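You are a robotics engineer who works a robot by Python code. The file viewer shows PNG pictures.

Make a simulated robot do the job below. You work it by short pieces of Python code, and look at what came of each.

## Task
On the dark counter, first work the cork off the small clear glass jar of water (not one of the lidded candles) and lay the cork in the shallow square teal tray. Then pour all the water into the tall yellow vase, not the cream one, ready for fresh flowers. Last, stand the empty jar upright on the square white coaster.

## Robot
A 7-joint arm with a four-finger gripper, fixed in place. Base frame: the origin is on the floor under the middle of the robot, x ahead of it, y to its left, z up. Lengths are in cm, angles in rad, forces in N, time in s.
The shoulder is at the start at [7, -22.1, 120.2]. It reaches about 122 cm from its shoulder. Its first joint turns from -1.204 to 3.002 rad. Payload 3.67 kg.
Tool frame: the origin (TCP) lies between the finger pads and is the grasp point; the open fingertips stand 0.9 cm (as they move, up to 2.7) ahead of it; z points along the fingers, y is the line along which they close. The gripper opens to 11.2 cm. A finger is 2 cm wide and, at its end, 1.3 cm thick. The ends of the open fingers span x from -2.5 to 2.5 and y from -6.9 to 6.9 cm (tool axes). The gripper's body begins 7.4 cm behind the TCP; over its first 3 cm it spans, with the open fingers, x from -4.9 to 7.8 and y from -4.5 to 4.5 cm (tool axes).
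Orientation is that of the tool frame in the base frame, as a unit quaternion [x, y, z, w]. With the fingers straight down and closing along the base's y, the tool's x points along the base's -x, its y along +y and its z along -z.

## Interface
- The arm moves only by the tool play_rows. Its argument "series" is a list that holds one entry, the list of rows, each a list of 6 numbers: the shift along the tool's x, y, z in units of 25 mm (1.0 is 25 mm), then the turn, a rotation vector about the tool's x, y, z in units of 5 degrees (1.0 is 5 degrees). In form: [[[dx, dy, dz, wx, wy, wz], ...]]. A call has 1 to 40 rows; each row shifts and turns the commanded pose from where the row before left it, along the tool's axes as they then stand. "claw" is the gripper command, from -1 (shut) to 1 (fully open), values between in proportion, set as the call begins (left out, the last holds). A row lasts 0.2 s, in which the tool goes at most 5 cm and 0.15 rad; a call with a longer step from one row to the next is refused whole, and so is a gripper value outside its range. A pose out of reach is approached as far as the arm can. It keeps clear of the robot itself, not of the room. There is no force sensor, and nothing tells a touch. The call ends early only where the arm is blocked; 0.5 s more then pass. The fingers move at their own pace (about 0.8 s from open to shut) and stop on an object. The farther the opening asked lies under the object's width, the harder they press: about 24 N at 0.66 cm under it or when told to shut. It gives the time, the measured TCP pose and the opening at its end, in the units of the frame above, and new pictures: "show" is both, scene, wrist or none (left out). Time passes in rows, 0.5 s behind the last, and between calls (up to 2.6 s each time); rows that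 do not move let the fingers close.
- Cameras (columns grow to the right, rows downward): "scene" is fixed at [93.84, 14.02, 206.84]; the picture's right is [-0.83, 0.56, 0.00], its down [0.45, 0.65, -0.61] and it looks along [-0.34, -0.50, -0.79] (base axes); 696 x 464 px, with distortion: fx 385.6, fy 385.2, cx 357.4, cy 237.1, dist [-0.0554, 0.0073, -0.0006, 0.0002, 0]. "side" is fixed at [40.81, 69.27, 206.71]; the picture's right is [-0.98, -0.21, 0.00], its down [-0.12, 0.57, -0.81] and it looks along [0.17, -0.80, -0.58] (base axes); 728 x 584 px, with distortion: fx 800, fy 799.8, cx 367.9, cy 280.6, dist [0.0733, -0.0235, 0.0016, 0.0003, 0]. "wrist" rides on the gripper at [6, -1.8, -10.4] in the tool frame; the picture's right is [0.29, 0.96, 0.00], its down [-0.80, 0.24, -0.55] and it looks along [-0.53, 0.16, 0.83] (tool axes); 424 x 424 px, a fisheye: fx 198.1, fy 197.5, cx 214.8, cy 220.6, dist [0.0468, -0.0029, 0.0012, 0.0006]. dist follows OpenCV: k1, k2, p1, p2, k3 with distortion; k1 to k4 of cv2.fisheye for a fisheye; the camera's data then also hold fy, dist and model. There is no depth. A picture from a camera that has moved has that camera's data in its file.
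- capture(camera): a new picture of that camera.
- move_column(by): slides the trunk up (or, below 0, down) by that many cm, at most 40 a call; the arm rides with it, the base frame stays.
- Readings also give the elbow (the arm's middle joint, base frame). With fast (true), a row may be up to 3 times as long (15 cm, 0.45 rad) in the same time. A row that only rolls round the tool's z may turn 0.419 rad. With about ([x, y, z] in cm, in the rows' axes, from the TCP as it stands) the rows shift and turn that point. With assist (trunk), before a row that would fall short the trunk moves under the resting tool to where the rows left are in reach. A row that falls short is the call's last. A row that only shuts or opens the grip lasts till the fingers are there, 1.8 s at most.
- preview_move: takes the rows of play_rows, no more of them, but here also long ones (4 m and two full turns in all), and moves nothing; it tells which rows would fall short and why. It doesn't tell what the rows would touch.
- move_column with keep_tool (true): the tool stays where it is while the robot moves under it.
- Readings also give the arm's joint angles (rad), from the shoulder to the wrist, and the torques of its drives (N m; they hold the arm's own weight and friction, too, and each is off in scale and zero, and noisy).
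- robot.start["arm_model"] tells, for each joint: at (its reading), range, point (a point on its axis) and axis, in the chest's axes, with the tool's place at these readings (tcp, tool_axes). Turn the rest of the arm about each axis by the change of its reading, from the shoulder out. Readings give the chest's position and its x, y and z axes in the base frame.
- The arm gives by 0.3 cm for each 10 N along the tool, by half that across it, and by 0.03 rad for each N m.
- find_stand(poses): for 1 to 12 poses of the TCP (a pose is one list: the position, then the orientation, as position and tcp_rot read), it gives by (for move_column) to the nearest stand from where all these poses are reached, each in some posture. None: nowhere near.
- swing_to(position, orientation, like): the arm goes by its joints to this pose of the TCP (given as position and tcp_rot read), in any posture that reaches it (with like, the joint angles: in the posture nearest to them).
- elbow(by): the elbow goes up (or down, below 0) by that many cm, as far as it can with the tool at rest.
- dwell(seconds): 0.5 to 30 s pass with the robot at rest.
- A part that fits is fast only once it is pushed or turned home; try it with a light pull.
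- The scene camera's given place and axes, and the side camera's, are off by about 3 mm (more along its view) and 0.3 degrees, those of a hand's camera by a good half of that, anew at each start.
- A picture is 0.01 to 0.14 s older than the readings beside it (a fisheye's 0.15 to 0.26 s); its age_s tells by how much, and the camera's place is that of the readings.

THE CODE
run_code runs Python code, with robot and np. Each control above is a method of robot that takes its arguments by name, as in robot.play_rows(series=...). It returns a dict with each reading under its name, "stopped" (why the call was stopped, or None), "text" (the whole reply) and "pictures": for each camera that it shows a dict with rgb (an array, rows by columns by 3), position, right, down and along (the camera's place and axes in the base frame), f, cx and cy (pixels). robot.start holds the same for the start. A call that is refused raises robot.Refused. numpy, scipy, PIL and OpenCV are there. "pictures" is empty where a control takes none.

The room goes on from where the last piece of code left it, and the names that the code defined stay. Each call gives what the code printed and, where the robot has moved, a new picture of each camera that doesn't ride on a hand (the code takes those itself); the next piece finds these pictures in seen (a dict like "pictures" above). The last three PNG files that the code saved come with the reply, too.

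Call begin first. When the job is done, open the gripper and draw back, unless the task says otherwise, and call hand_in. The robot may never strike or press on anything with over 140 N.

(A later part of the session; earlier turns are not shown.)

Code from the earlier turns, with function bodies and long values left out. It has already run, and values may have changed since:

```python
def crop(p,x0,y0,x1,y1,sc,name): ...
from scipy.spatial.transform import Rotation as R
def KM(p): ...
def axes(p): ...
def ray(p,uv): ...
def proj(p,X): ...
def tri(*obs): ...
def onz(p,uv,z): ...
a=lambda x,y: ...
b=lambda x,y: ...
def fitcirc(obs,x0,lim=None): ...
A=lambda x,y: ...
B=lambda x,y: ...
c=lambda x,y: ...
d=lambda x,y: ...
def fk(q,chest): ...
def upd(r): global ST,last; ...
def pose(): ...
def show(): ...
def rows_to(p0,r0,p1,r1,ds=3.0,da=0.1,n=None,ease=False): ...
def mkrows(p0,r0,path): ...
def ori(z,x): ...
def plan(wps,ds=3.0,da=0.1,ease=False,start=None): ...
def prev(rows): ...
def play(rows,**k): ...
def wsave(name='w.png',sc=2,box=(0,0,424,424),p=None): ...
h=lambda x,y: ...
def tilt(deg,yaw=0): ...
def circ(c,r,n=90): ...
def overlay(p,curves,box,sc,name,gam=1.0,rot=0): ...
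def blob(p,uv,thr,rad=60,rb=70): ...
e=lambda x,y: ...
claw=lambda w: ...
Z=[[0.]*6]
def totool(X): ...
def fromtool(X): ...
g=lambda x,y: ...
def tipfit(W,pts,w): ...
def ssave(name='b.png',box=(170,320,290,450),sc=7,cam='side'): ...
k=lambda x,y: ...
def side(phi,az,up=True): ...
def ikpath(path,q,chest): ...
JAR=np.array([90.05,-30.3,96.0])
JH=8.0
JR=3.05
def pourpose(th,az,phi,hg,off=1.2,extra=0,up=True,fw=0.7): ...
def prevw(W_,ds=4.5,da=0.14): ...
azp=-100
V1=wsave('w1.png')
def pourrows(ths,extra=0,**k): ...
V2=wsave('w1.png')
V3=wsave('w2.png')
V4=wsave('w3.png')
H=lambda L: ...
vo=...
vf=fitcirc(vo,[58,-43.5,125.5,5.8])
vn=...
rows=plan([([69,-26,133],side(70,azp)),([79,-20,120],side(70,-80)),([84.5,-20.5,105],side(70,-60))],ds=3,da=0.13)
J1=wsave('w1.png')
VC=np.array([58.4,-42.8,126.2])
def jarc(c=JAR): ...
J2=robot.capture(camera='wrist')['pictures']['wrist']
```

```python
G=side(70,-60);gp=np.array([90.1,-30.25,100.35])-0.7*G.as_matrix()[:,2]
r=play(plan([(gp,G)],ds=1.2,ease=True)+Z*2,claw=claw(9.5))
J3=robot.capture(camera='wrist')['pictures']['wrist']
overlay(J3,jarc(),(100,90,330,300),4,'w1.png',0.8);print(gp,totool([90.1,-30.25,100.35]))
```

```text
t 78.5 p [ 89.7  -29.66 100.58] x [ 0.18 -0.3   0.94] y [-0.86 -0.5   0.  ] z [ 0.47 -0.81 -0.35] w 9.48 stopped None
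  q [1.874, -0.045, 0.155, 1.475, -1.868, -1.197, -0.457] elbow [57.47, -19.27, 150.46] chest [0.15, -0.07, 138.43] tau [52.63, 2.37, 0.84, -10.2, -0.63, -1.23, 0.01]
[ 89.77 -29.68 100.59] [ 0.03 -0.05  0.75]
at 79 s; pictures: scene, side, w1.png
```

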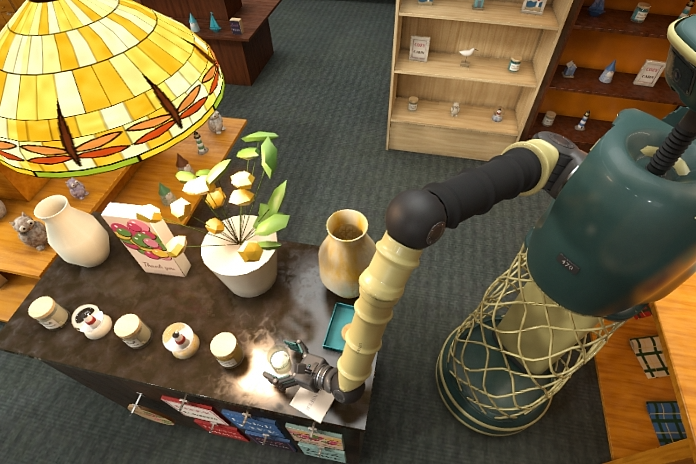

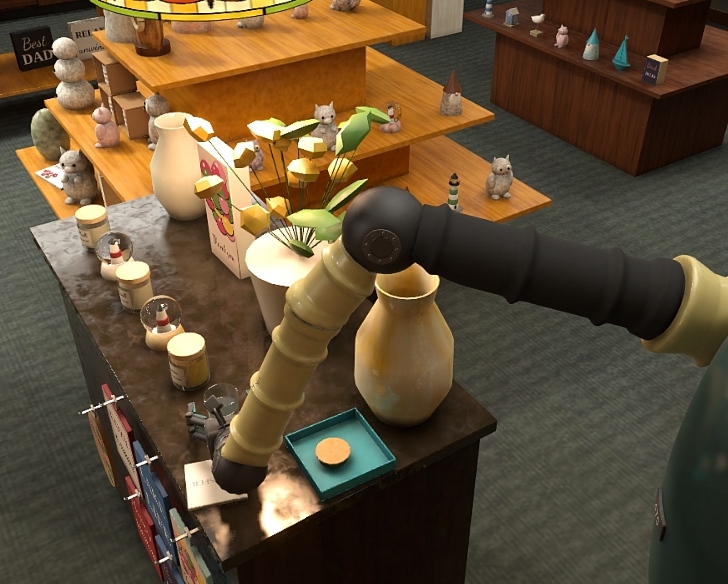

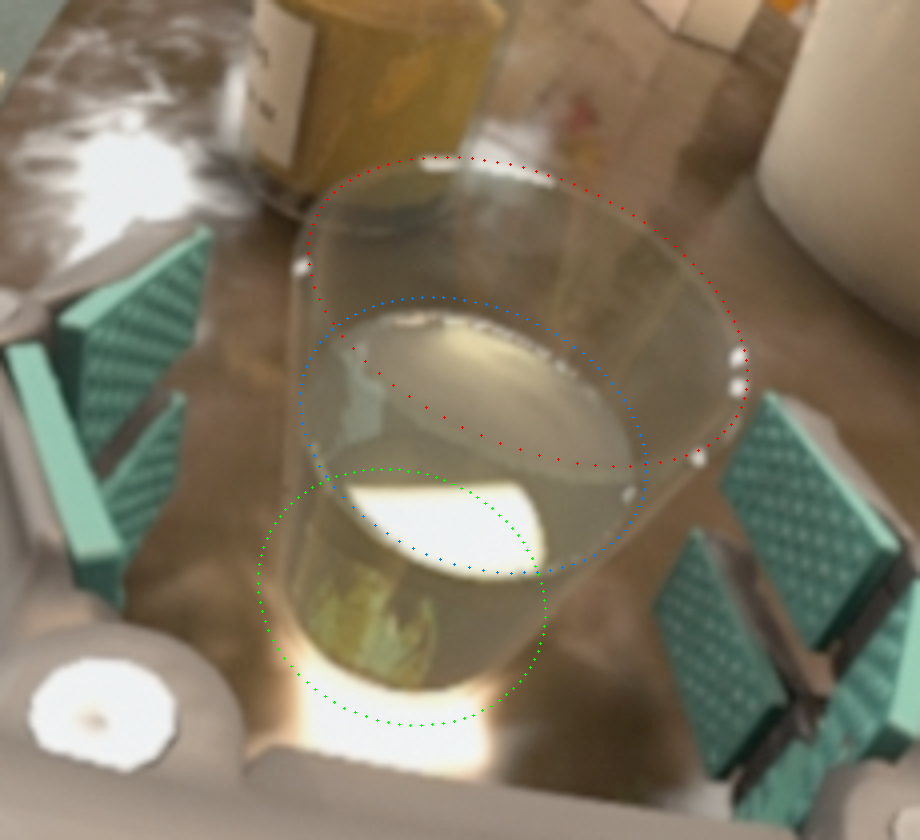

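```python
r=play([[0,-0.2/2.5,0,0,0,0]]+Z*2,claw=claw(6.9))
r=play(Z*3,claw=claw(6.2))
r=play(Z*3,claw=claw(5.8))
r=play(Z*3,claw=claw(5.2))
J4=robot.capture(camera='wrist')['pictures']['wrist']
overlay(J4,jarc(),(100,90,330,300),4,'w1.png',0.8)
GP,GR=pose()
```

```text
t 79.3 p [ 89.81 -29.43 100.58] x [ 0.18 -0.3   0.94] y [-0.86 -0.5   0.  ] z [ 0.47 -0.81 -0.35] w 6.85 stopped None
  q [1.873, -0.047, 0.155, 1.466, -1.864, -1.196, -0.463] elbow [57.54, -19.07, 150.38] chest [0.12, -0.05, 138.43] tau [53.3, 1.64, 0.93, -9.91, -0.62, -1.28, -0.02]
t 80.2 p [ 89.83 -29.45 100.54] x [ 0.18 -0.3   0.94] y [-0.86 -0.5   0.  ] z [ 0.47 -0.81 -0.35] w 6.21 stopped None
  q [1.873, -0.047, 0.155, 1.466, -1.866, -1.196, -0.463] elbow [57.54, -19.07, 150.38] chest [0.13, -0.05, 138.43] tau [53.0, 2.4, 1.01, -10.06, -0.63, -1.32, -0.01]
t 81.1 p [ 89.78 -29.31 100.56] x [ 0.18 -0.3   0.94] y [-0.87 -0.5   0.  ] z [ 0.47 -0.81 -0.35] w 6.12 stopped None
  q [1.873, -0.047, 0.155, 1.468, -1.864, -1.196, -0.463] elbow [57.54, -19.07, 150.38] chest [0.15, -0.06, 138.43] tau [54.28, 1.81, 0.47, -10.94, -0.63, -1.63, -0.09]
t 82.1 p [ 89.82 -29.35 100.59] x [ 0.18 -0.3   0.94] y [-0.87 -0.5   0.  ] z [ 0.47 -0.81 -0.35] w 6.12 stopped None
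  q [1.873, -0.047, 0.155, 1.468, -1.864, -1.194, -0.464] elbow [57.46, -19.18, 150.31] chest [0.15, -0.06, 138.43] tau [54.35, 2.11, 0.49, -10.83, -0.79, -1.6, -0.03]
at 82 s; pictures: scene, side, w1.png
```

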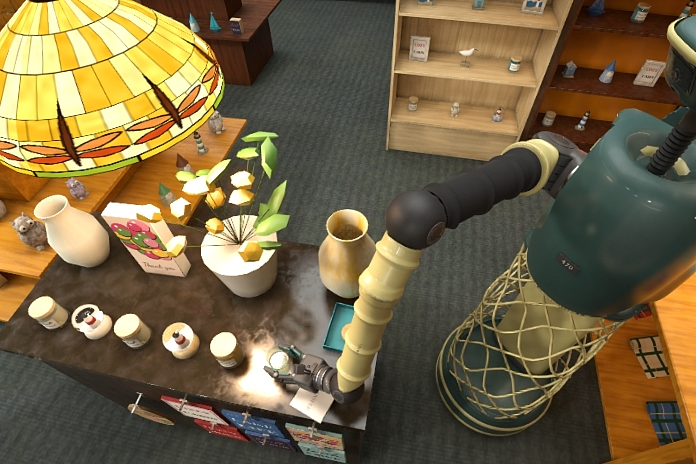

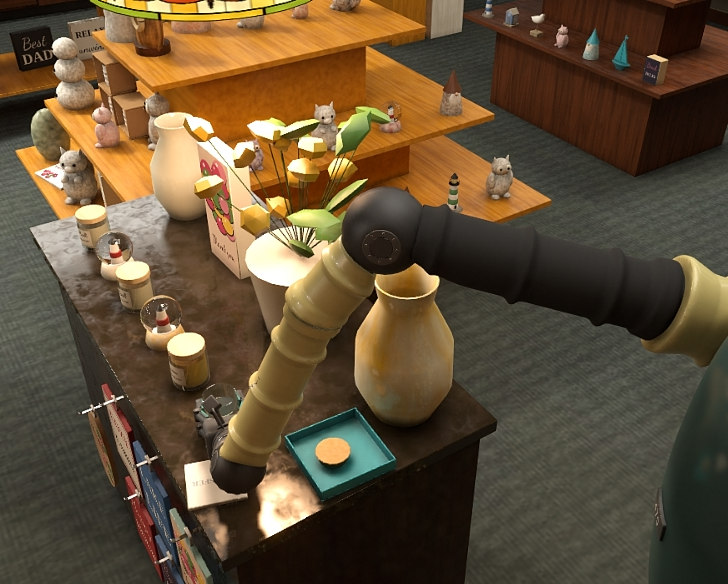

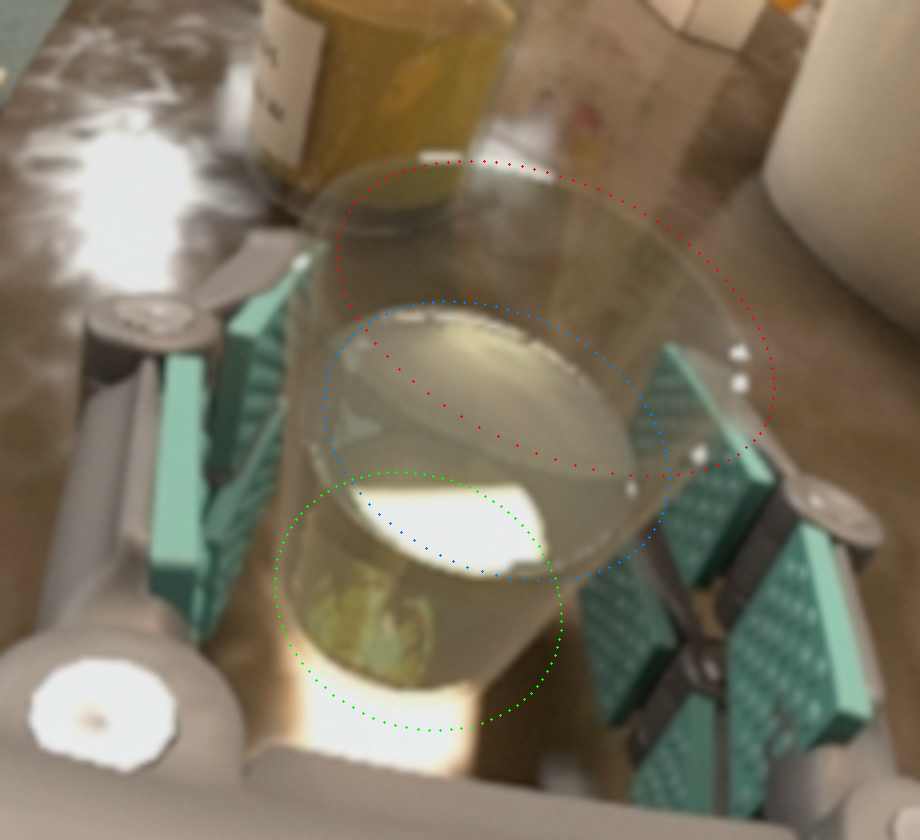

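```python
r=play(plan([(GP+[-0.5,1,7],GR)],ds=1.0,ease=True)+Z*2)
J5=wsave('w1.png',4,(100,90,330,300))
```

```text
t 84.8 p [ 89.3  -28.61 107.41] x [ 0.18 -0.3   0.94] y [-0.86 -0.5   0.  ] z [ 0.47 -0.81 -0.35] w 6.12 stopped None
  q [1.993, -0.045, 0.178, 1.555, -1.834, -1.203, -0.501] elbow [56.09, -19.02, 156.4] chest [0.08, -0.1, 138.63] tau [52.64, 2.25, 0.61, -11.41, -0.76, -1.62, -0.05]
at 85 s; pictures: scene, side, w1.png
```

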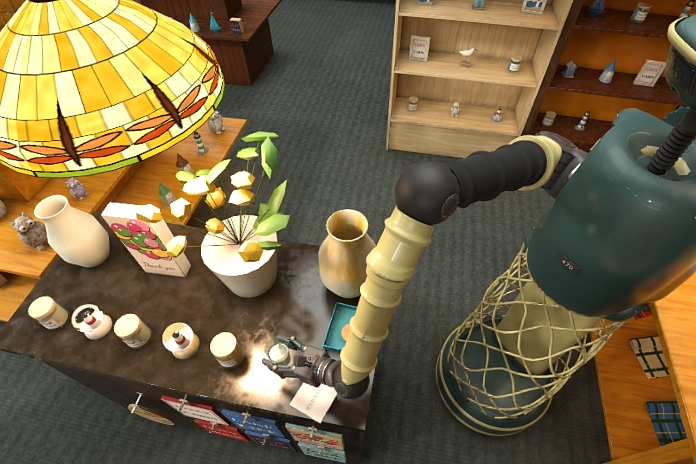

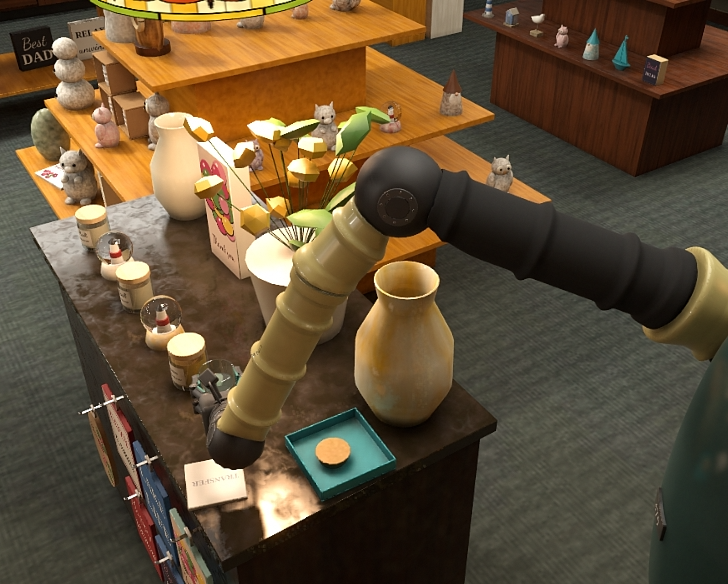

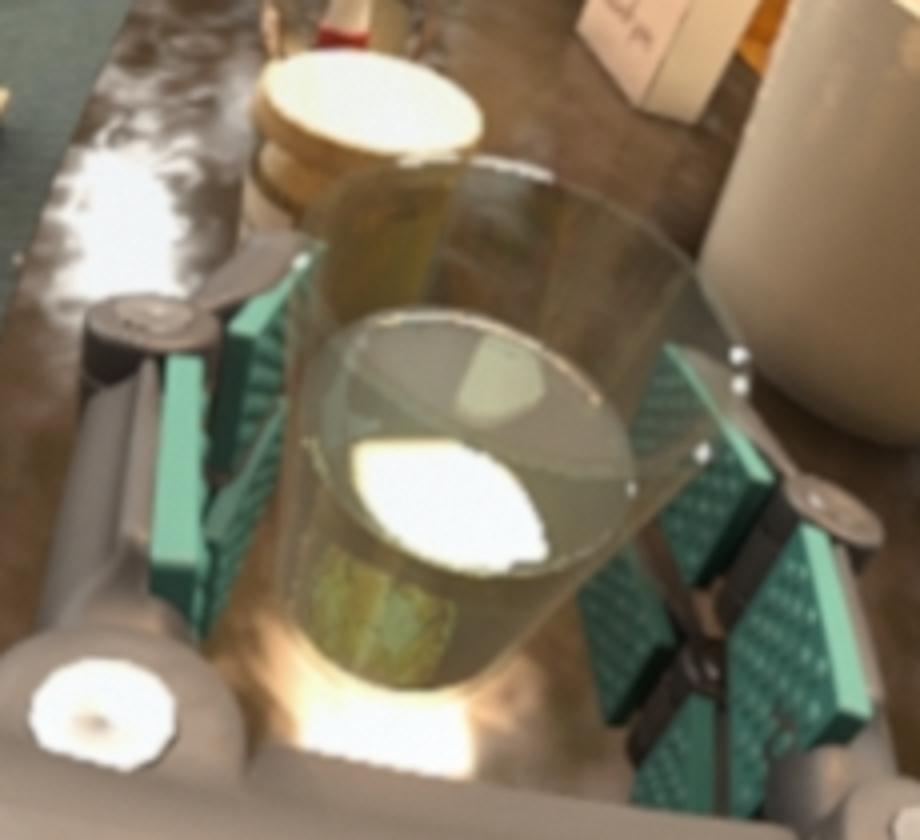

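```python
from scipy.interpolate import CubicSpline
from scipy.spatial.transform import Slerp
def smooth(wps,n):
    p,r=pose();P=np.array([p]+[np.array(w[0],float) for w in wps]);Rs=R.concatenate([r]+[w[1] for w in wps])
    L=np.r_[0,np.cumsum(np.linalg.norm(np.diff(P,axis=0),axis=1))];L/=L[-1]
    cs=CubicSpline(L,P,bc_type='natural');sl=Slerp(L,Rs)
    u=np.linspace(0,1,n+1)[1:];u=np.clip(3*u**2-2*u**3,0,1)
    path=[(cs(x),sl(x)) for x in u];return mkrows(p,r,path),path
JR=3.1
def PP(t,extra=0,off=1.3): return pourpose(t,azp,70,4.35,off=off,extra=extra,fw=0.8)
rows,path=smooth([([81,-25,120],side(70,-72)),([70,-28,132.5],side(70,-88)),PP(0,0.6)],38)
print(np.array([p for p,_ in path])[::4])
prev(rows);r=play(rows+Z*2)
J6=robot.capture(camera='wrist')['pictures']['wrist']
overlay(J6,[circ(VC,5.6)],(0,0,424,424),2,'w1.png')
```

```text
[[ 89.25 -28.58 107.48]
 [ 88.16 -27.94 109.15]
 [ 85.87 -26.68 112.64]
 [ 82.59 -25.35 117.6 ]
 [ 78.45 -24.87 123.76]
 [ 73.67 -26.   129.68]
 [ 68.74 -28.9  133.03]
 [ 64.29 -32.75 133.54]
 [ 60.97 -36.02 133.07]
 [ 59.37 -37.65 132.74]]
38 rows: every row is in reach
t 93.2 p [ 59.22 -37.47 132.78] x [-0.07 -0.34  0.94] y [-0.98  0.17 -0.01] z [-0.16 -0.93 -0.34] w 6.12 stopped None
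  q [2.569, 0.115, 0.188, 2.105, -1.269, -1.552, -0.405] elbow [37.85, -27.44, 180.42] chest [0.09, -0.02, 138.63] tau [35.99, -1.47, 1.95, -10.63, -0.86, -1.54, -0.03]
at 93 s; pictures: scene, side, w1.png
```

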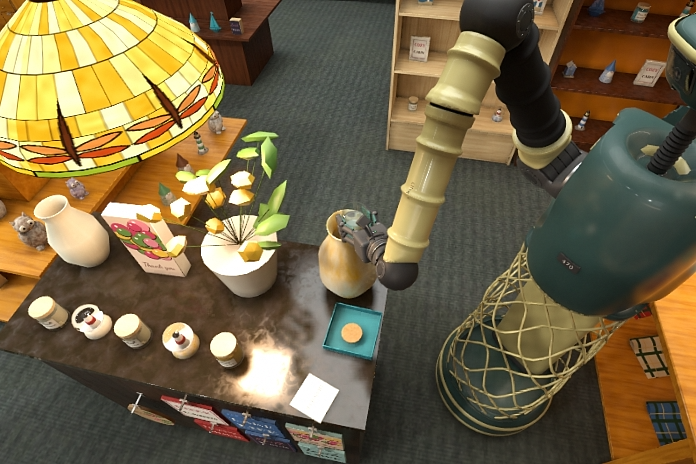

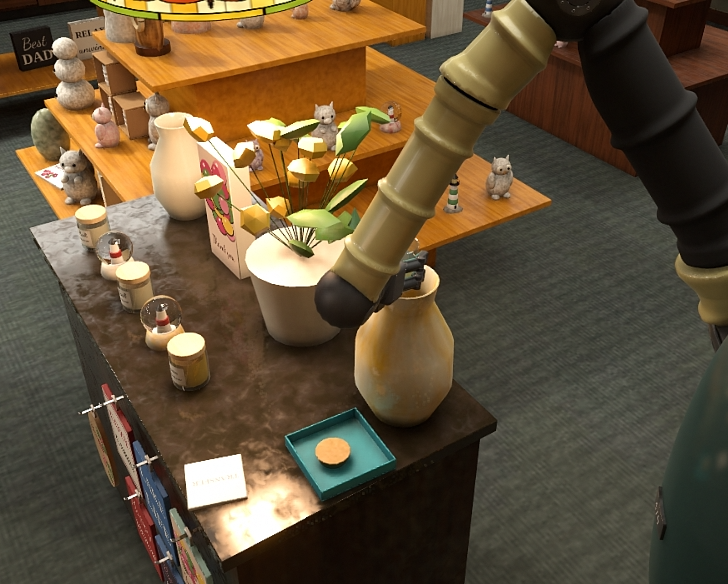

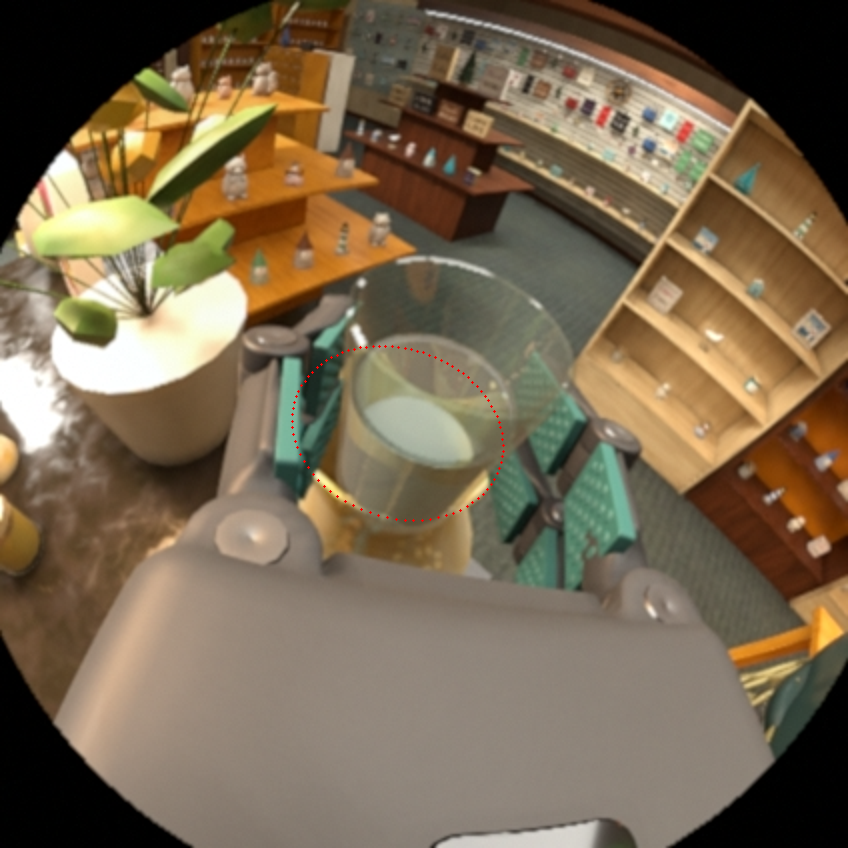

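```python
def prows(ths,**k):
    p,r=pose();return mkrows(p,r,[PP(t,**k) for t in ths])
u=np.linspace(0,1,15)[1:];u=3*u**2-2*u**3
p,r=pose()
rows=mkrows(p,r,[PP(34*x,extra=0.6*(1-x)) for x in u])
r=play(rows+Z*2)
Gm=side(70,0).inv()
ax_t=Gm.apply([0,0,1]);n_t=Gm.apply([1,0,0]);c_t=np.array([0,0,0.8])
rim_t=c_t+ax_t*(JH-4.35);lip_t=rim_t+n_t*JR
def jarring(hh,rr):
    th=np.linspace(0,2*np.pi,80);return fromtool(c_t+ax_t*(hh-4.35)+rr*(np.cos(th)[:,None]*n_t+np.sin(th)[:,None]*np.array([0,1,0])))
def look(name):
    W=robot.capture(camera='wrist')['pictures']['wrist'];L=fromtool(lip_t);print('lip',L,'rel',L-VC)
    overlay(W,[circ(VC,5.6),jarring(JH,JR),np.array([L-[0,0,x] for x in np.linspace(0,L[2]-VC[2],12)])],(90,20,350,290),3.5,name);return W
J7=look('w1.png')
```

```text
t 96.5 p [ 59.52 -36.79 133.44] x [-0.14 -0.8   0.59] y [-0.98  0.17  0.01] z [-0.11 -0.58 -0.81] w 6.12 stopped None
  q [2.728, 0.445, 0.281, 2.098, -1.145, -1.356, -0.585] elbow [29.12, -43.61, 180.56] chest [0.08, -0.03, 138.58] tau [31.29, -12.51, 8.04, -12.36, -0.63, -0.87, -0.03]
lip [ 58.64 -41.79 134.09] rel [0.24 1.01 7.89]
at 97 s; pictures: scene, side, w1.png
```

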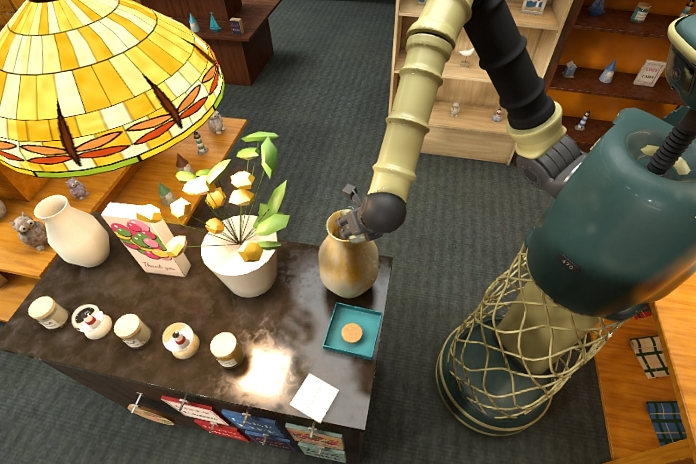

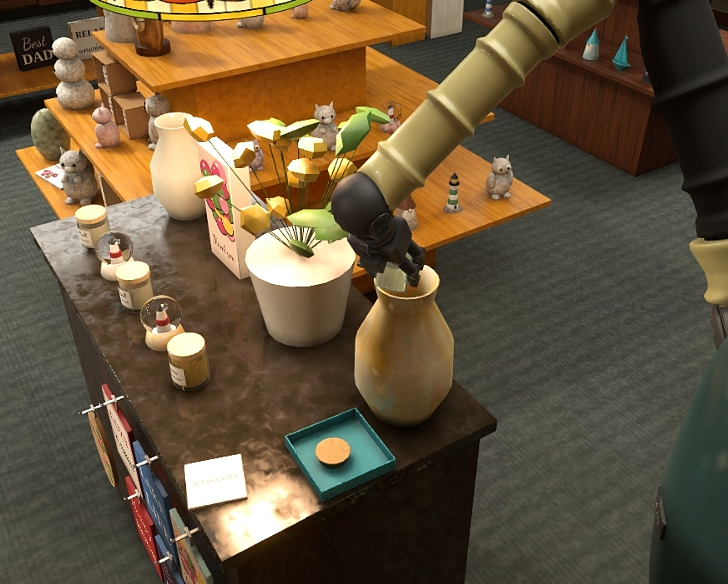

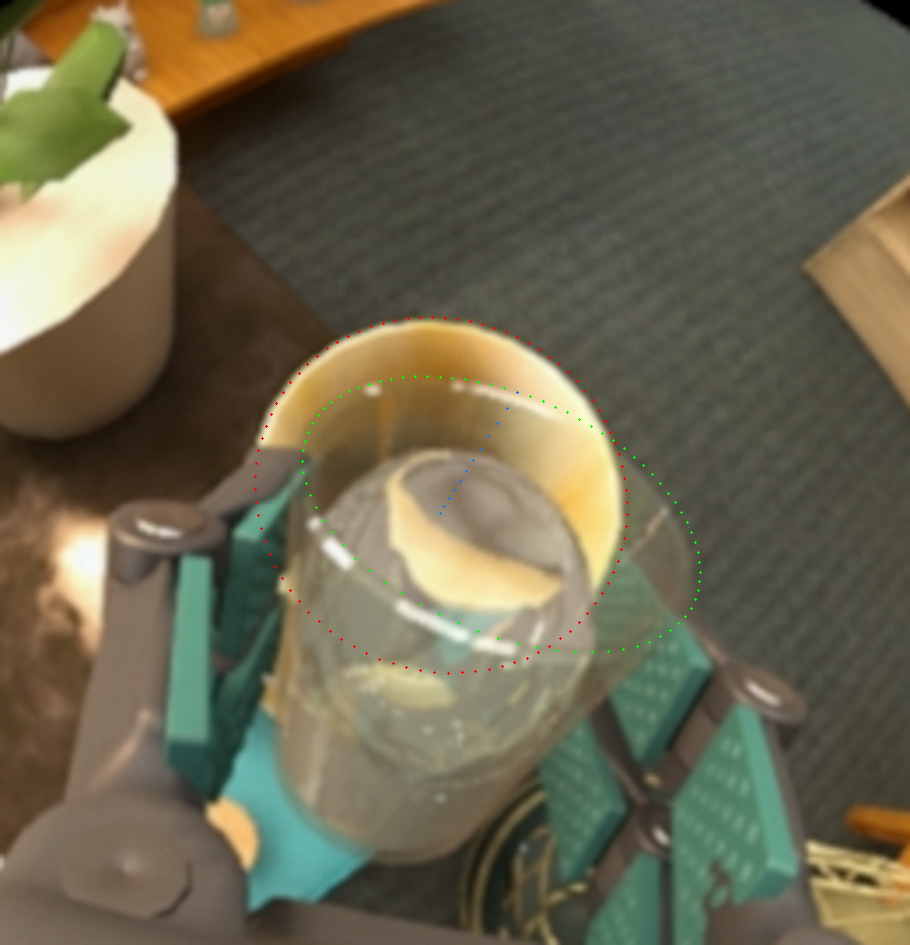

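```python
ths=np.r_[34.7,36,np.arange(38,111,2)]
rows=prows(ths);print(len(rows));prev(rows)
r=play(rows)
J8=look('w1.png')
```

```text
39
39 rows: every row is in reach
t 105.7 p [ 58.99 -39.29 132.18] x [-0.13 -0.76 -0.64] y [-0.98  0.18 -0.01] z [ 0.12  0.63 -0.77] w 6.12 stopped None
  q [2.669, 1.468, 0.627, 2.028, -0.873, -1.225, -0.949] elbow [12.81, -73.92, 144.18] chest [0.02, -0.16, 138.81] tau [20.05, -34.58, 17.4, -3.9, 0.89, 0.94, 0.02]
lip [ 58.69 -41.13 127.41] rel [0.29 1.67 1.21]
at 106 s; pictures: scene, side, w1.png
```

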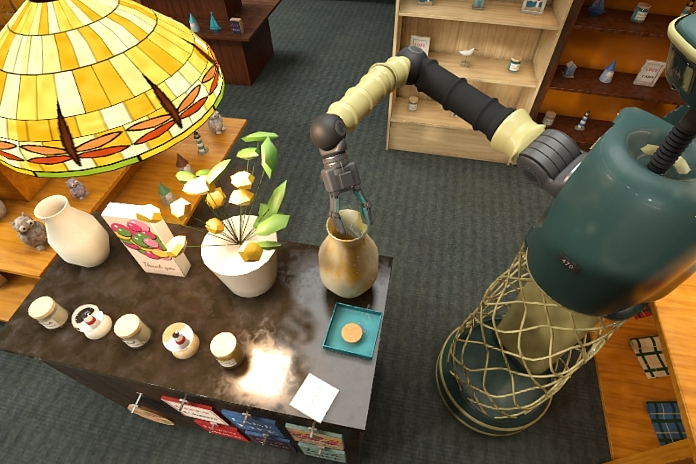

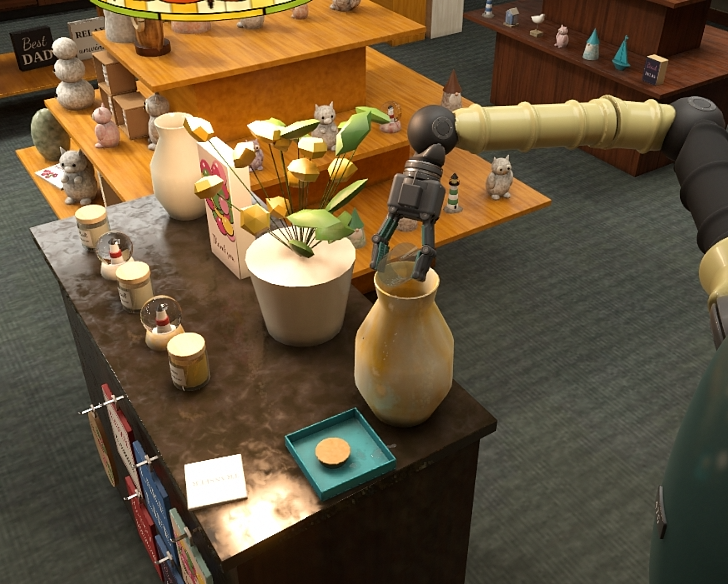

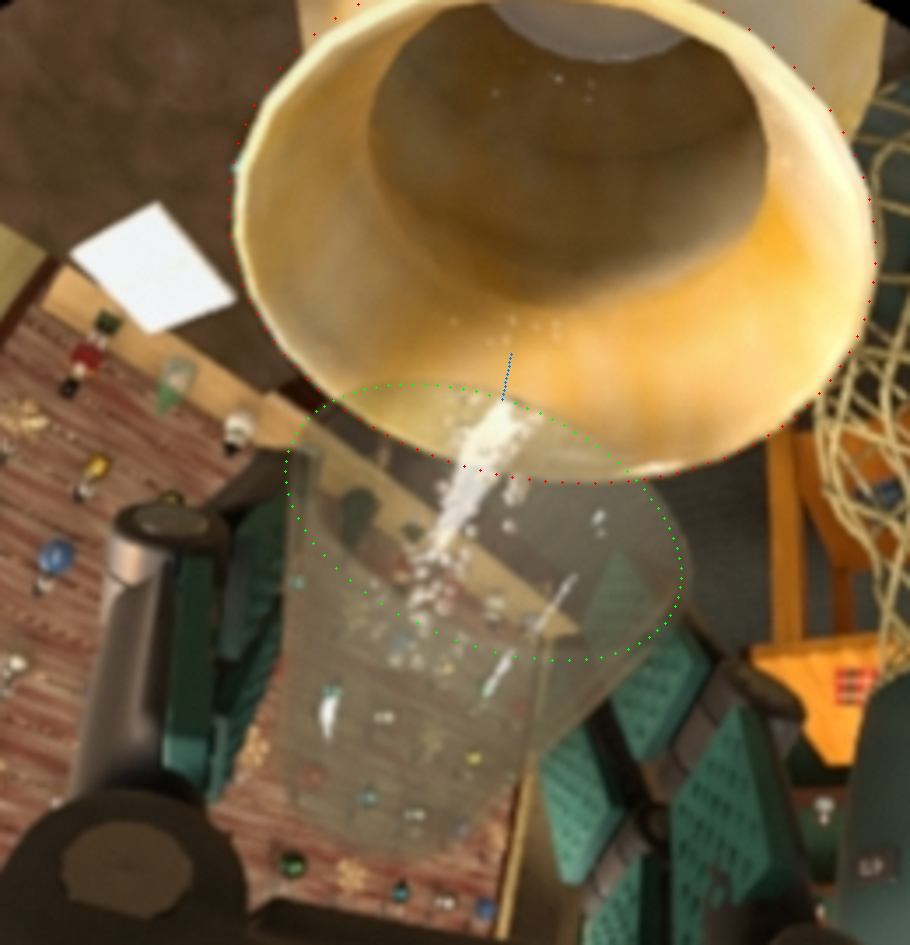

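```python
rows=prows(np.arange(112,131,2),off=0.8);prev(rows)
r=play(rows)
r=upd(robot.dwell(seconds=4))
J9=look('w1.png')
S14=ssave('b.png',(280,220,480,500),4)
```

```text
10 rows: every row is in reach
t 108.9 p [ 58.54 -42.   132.65] x [-0.09 -0.49 -0.87] y [-0.98  0.18  0.  ] z [ 0.15  0.85 -0.5 ] w 6.12 stopped None
  q [2.66, 1.623, 0.618, 1.958, -0.634, -1.196, -1.15] elbow [9.4, -74.19, 136.96] chest [0.01, -0.17, 138.82] tau [17.84, -37.34, 17.4, -1.73, 1.54, 0.84, -0.05]
lip [ 58.5  -42.08 127.52] rel [0.1  0.72 1.32]
at 113 s; pictures: scene, side, w1.png, b.png
```

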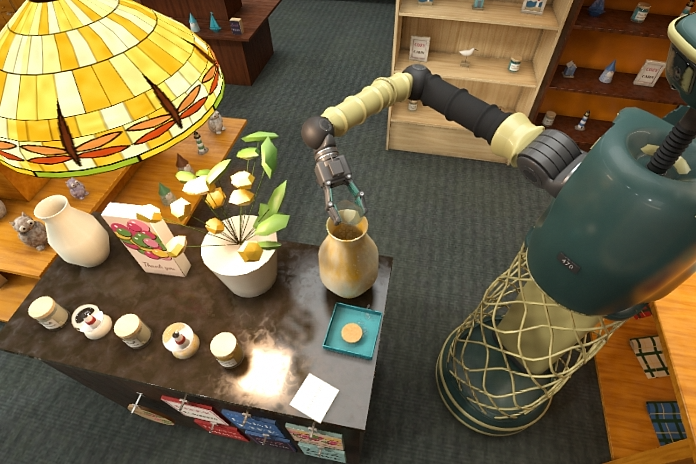

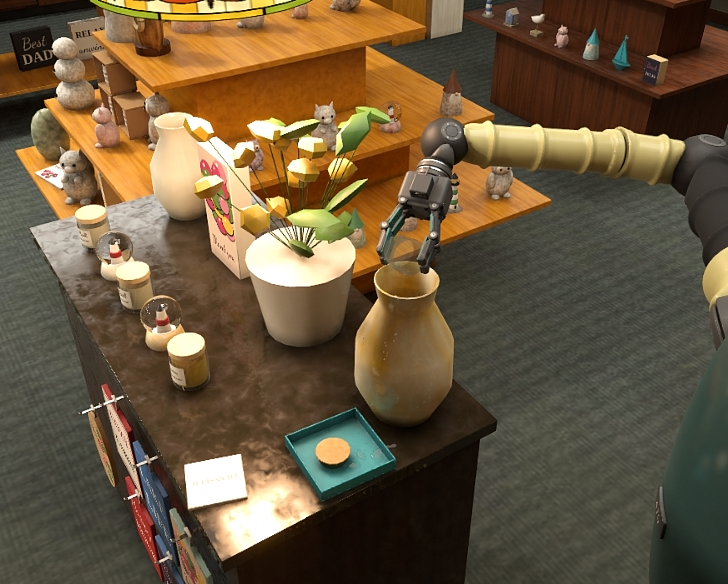

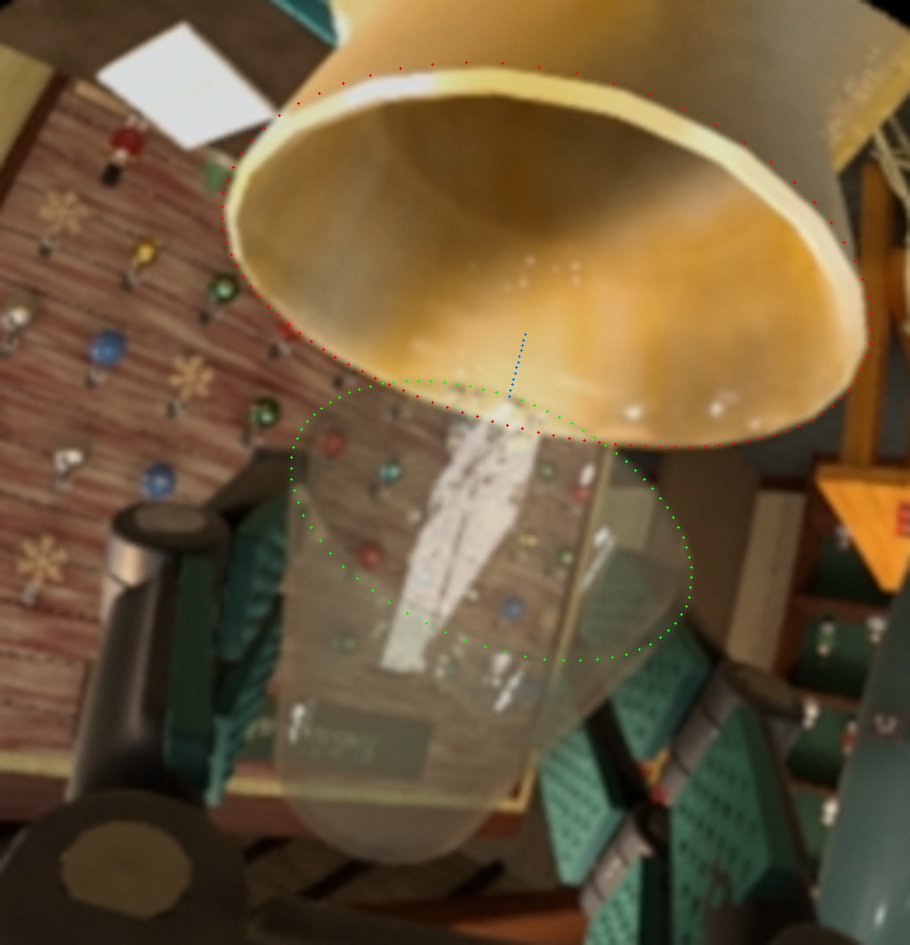

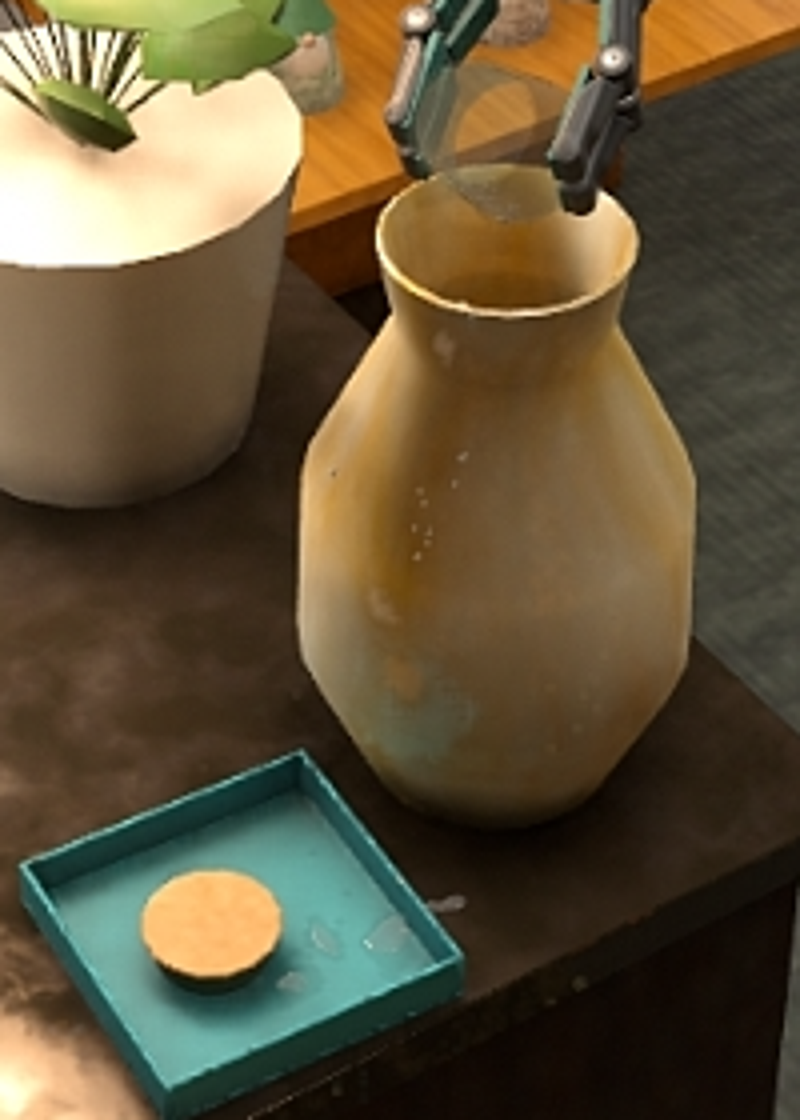

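```python
r=upd(robot.dwell(seconds=5))
J10=robot.capture(camera='wrist')['pictures']['wrist']
crop(J9,150,90,310,280,5,'w1.png');crop(J10,150,90,310,280,5,'w2.png')
print(np.abs(J10['rgb'].astype(int)-J9['rgb'])[130:230,190:250].mean())
```

```text
8.898388888888888
at 118 s; pictures: scene, side, w1.png, w2.png
```

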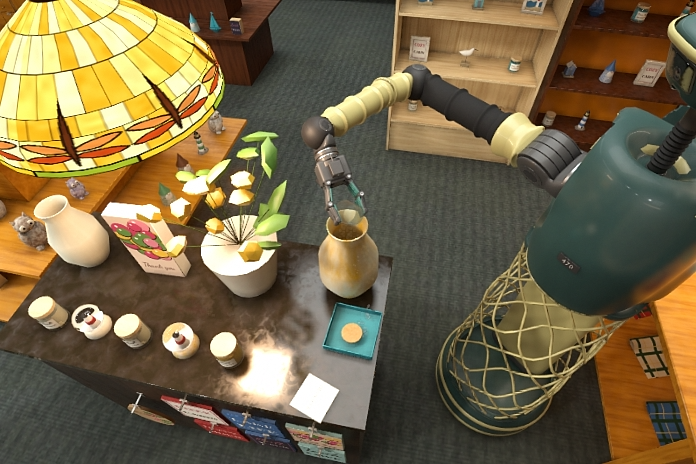

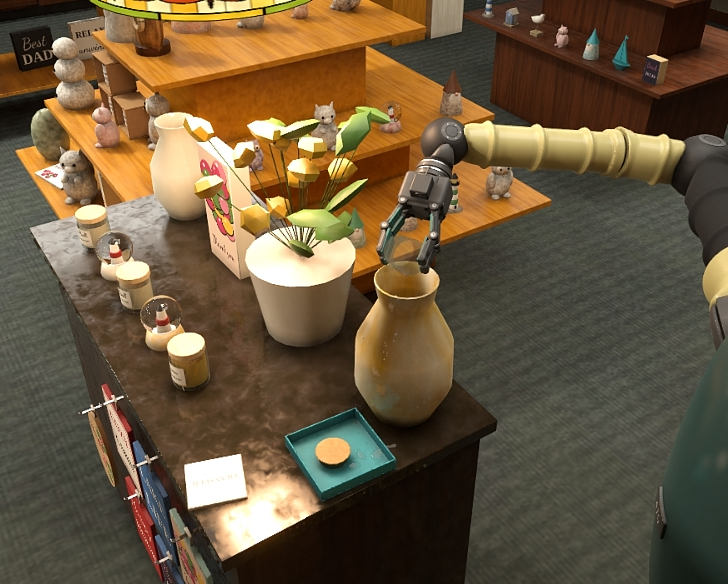

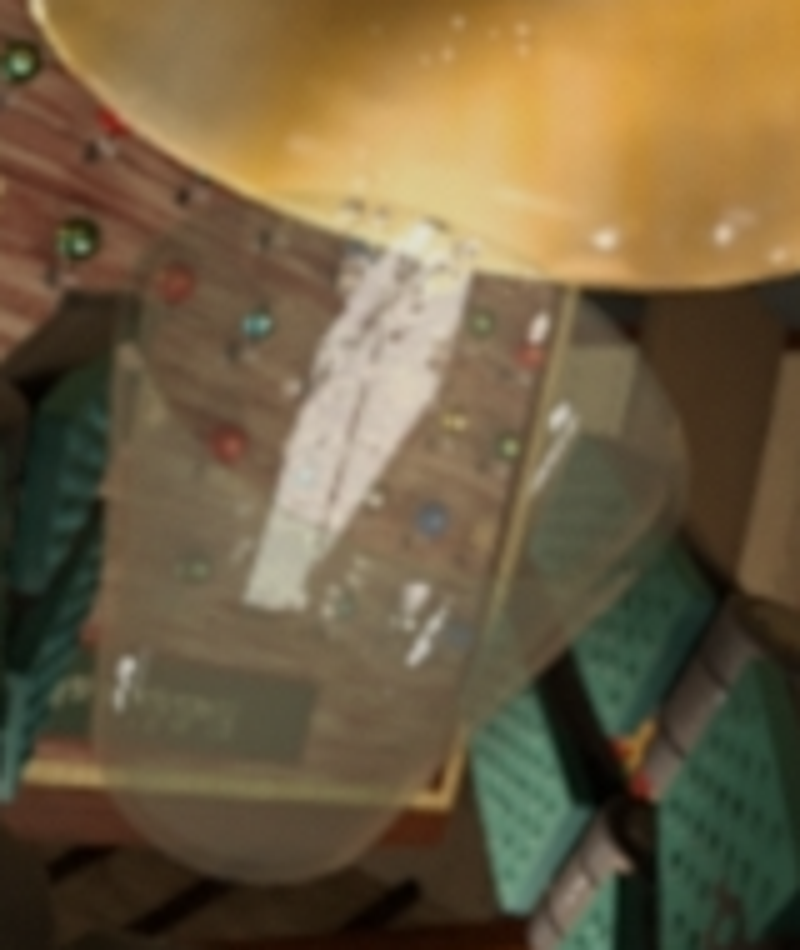

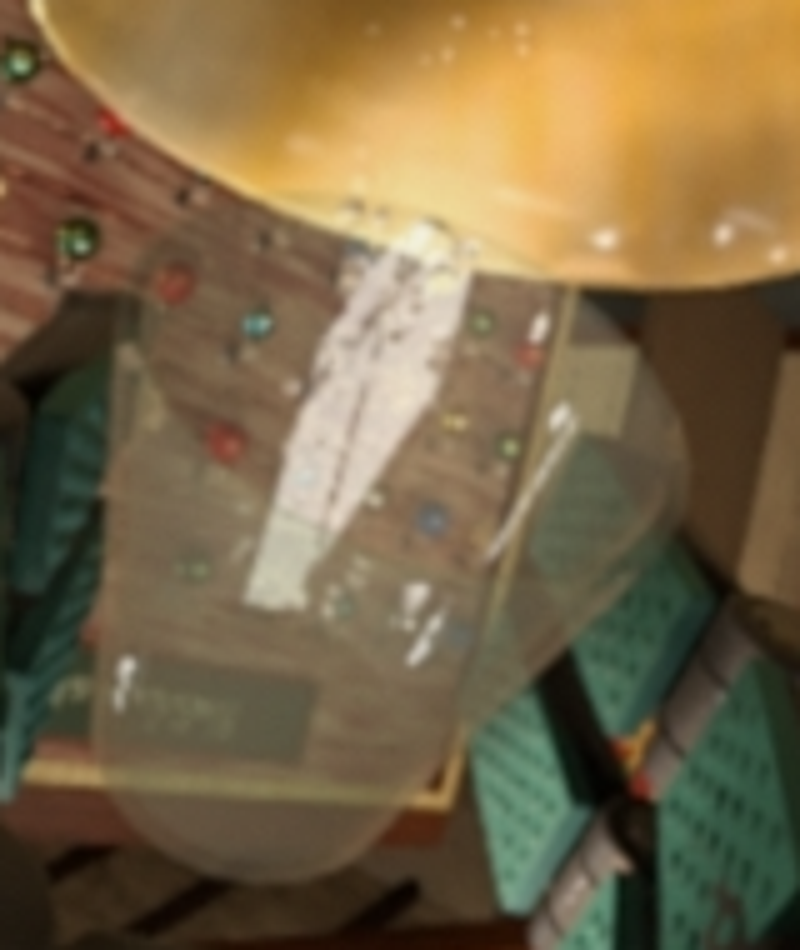

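```python
p,r0=pose()
rows=mkrows(p,r0,[PP(t,extra=min(1.0,(130-t)/20),off=0.8) for t in np.arange(126,81,-4)])
r=play(rows+Z*2)
J11=wsave('w1.png',3.5,(90,0,350,270))
r=play(prows(np.linspace(78,0,16),extra=1.0,off=0.8)+Z*3)
J12=wsave('w2.png',4,(100,90,330,300))
```

```text
t 120.9 p [ 59.24 -38.36 133.08] x [-0.17 -0.96 -0.21] y [-0.99  0.17 -0.01] z [ 0.04  0.21 -0.98] w 6.12 stopped None
  q [2.688, 1.208, 0.609, 2.068, -1.086, -1.363, -0.74] elbow [18.32, -69.98, 155.65] chest [0.05, -0.22, 138.64] tau [24.03, -30.37, 16.98, -7.34, 0.45, 0.52, -0.05]
t 125.8 p [ 59.21 -38.24 132.99] x [-0.06 -0.34  0.94] y [-0.98  0.18  0.  ] z [-0.17 -0.93 -0.34] w 6.12 stopped None
  q [2.548, 0.25, 0.271, 2.103, -1.342, -1.686, -0.391] elbow [38.05, -34.14, 178.61] chest [0.03, -0.1, 138.62] tau [36.1, -5.39, 5.4, -9.57, -0.68, -1.42, 0.04]
at 126 s; pictures: scene, side, w1.png, w2.png
```

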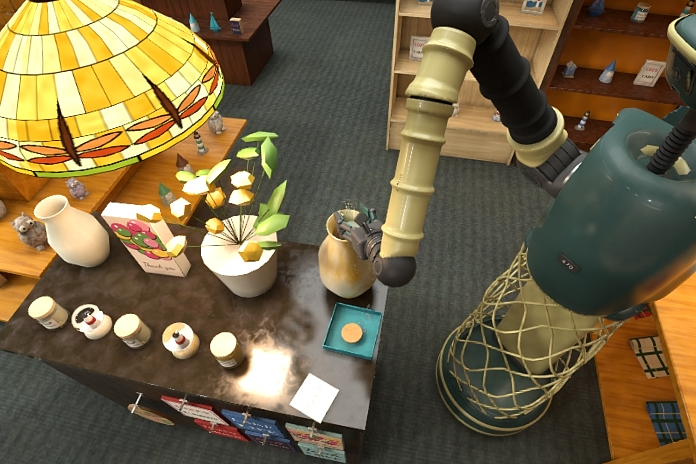

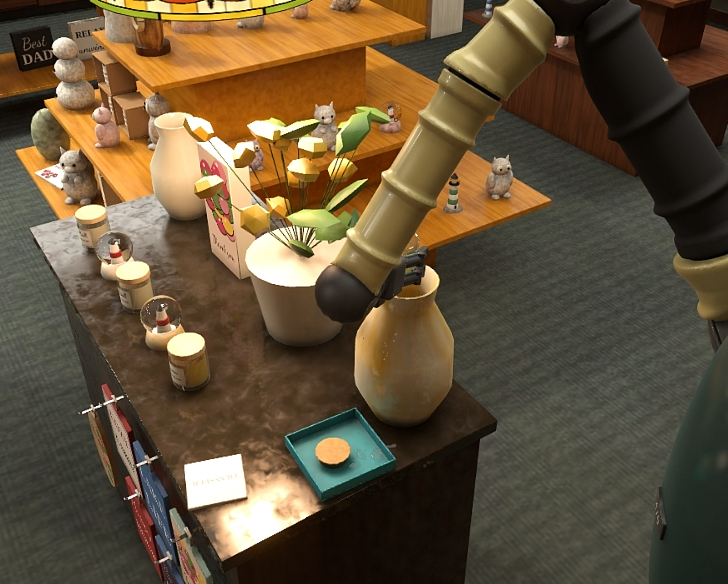

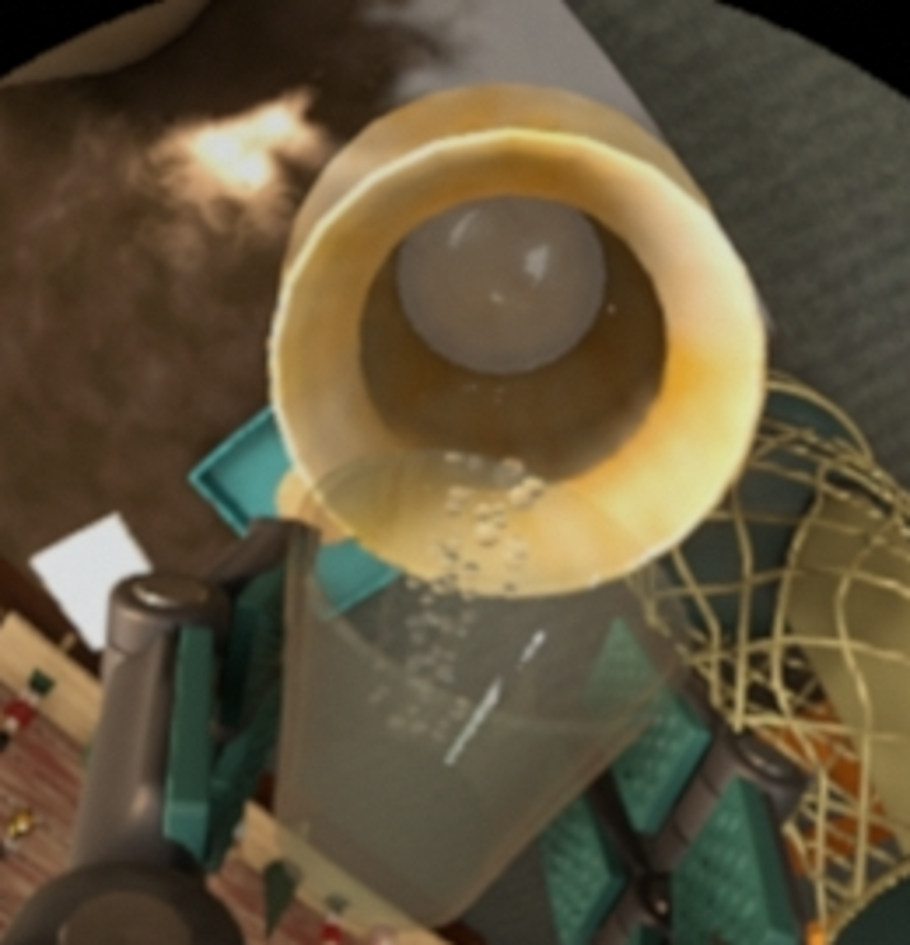

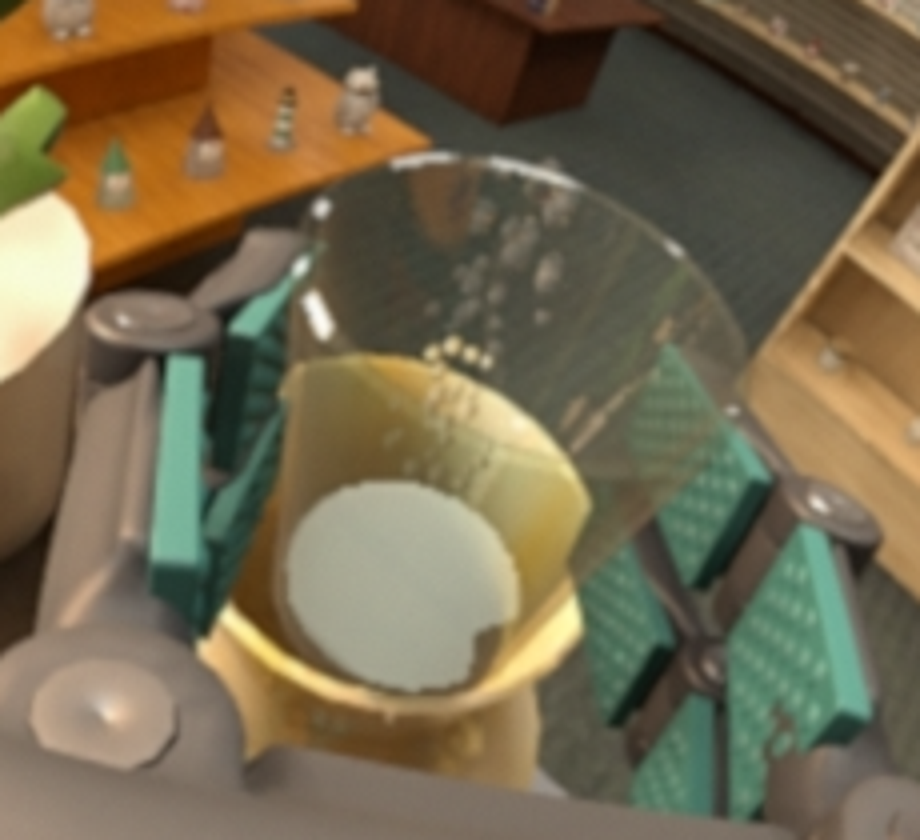

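```python
CO=np.array([87.08,-17.25]);G=side(70,-60)
tp=np.r_[CO,0]-0.8*G.as_matrix()[:,2];tp[2]=0
rows,path=smooth([([68,-27,133],side(70,-88)),([80,-19,120],side(70,-70)),(tp+[0,0,106],G)],32)
prev(rows);r=play(rows+Z*2)
J13=robot.capture(camera='wrist')['pictures']['wrist']
CC=np.array([[84.75,-23.9,96.55],[80.35,-15.1,96.55],[89.3,-10.5,96.55],[93.9,-19.5,96.55]])
edge=np.vstack([np.linspace(CC[i],CC[(i+1)%4],20) for i in range(4)])
overlay(J13,[edge,jarring(JH,JR),jarring(0,2.8)],(90,100,330,310),4,'w1.png')
print(fromtool(c_t-ax_t*4.35),pose()[1].apply(ax_t))
```

```text
32 rows: every row is in reach
t 133.4 p [ 86.43 -16.42 105.92] x [ 0.17 -0.3   0.94] y [-0.86 -0.5  -0.  ] z [ 0.47 -0.81 -0.35] w 6.12 stopped None
  q [1.944, -0.112, 0.346, 1.534, -1.792, -1.384, -0.492] elbow [56.45, -15.17, 154.07] chest [-0.02, -0.04, 138.51] tau [51.73, 5.65, 3.14, -9.98, -0.75, -1.31, -0.08]
[ 86.8  -17.05 101.29] [ 0. -0.  1.]
at 133 s; pictures: scene, side, w1.png
```

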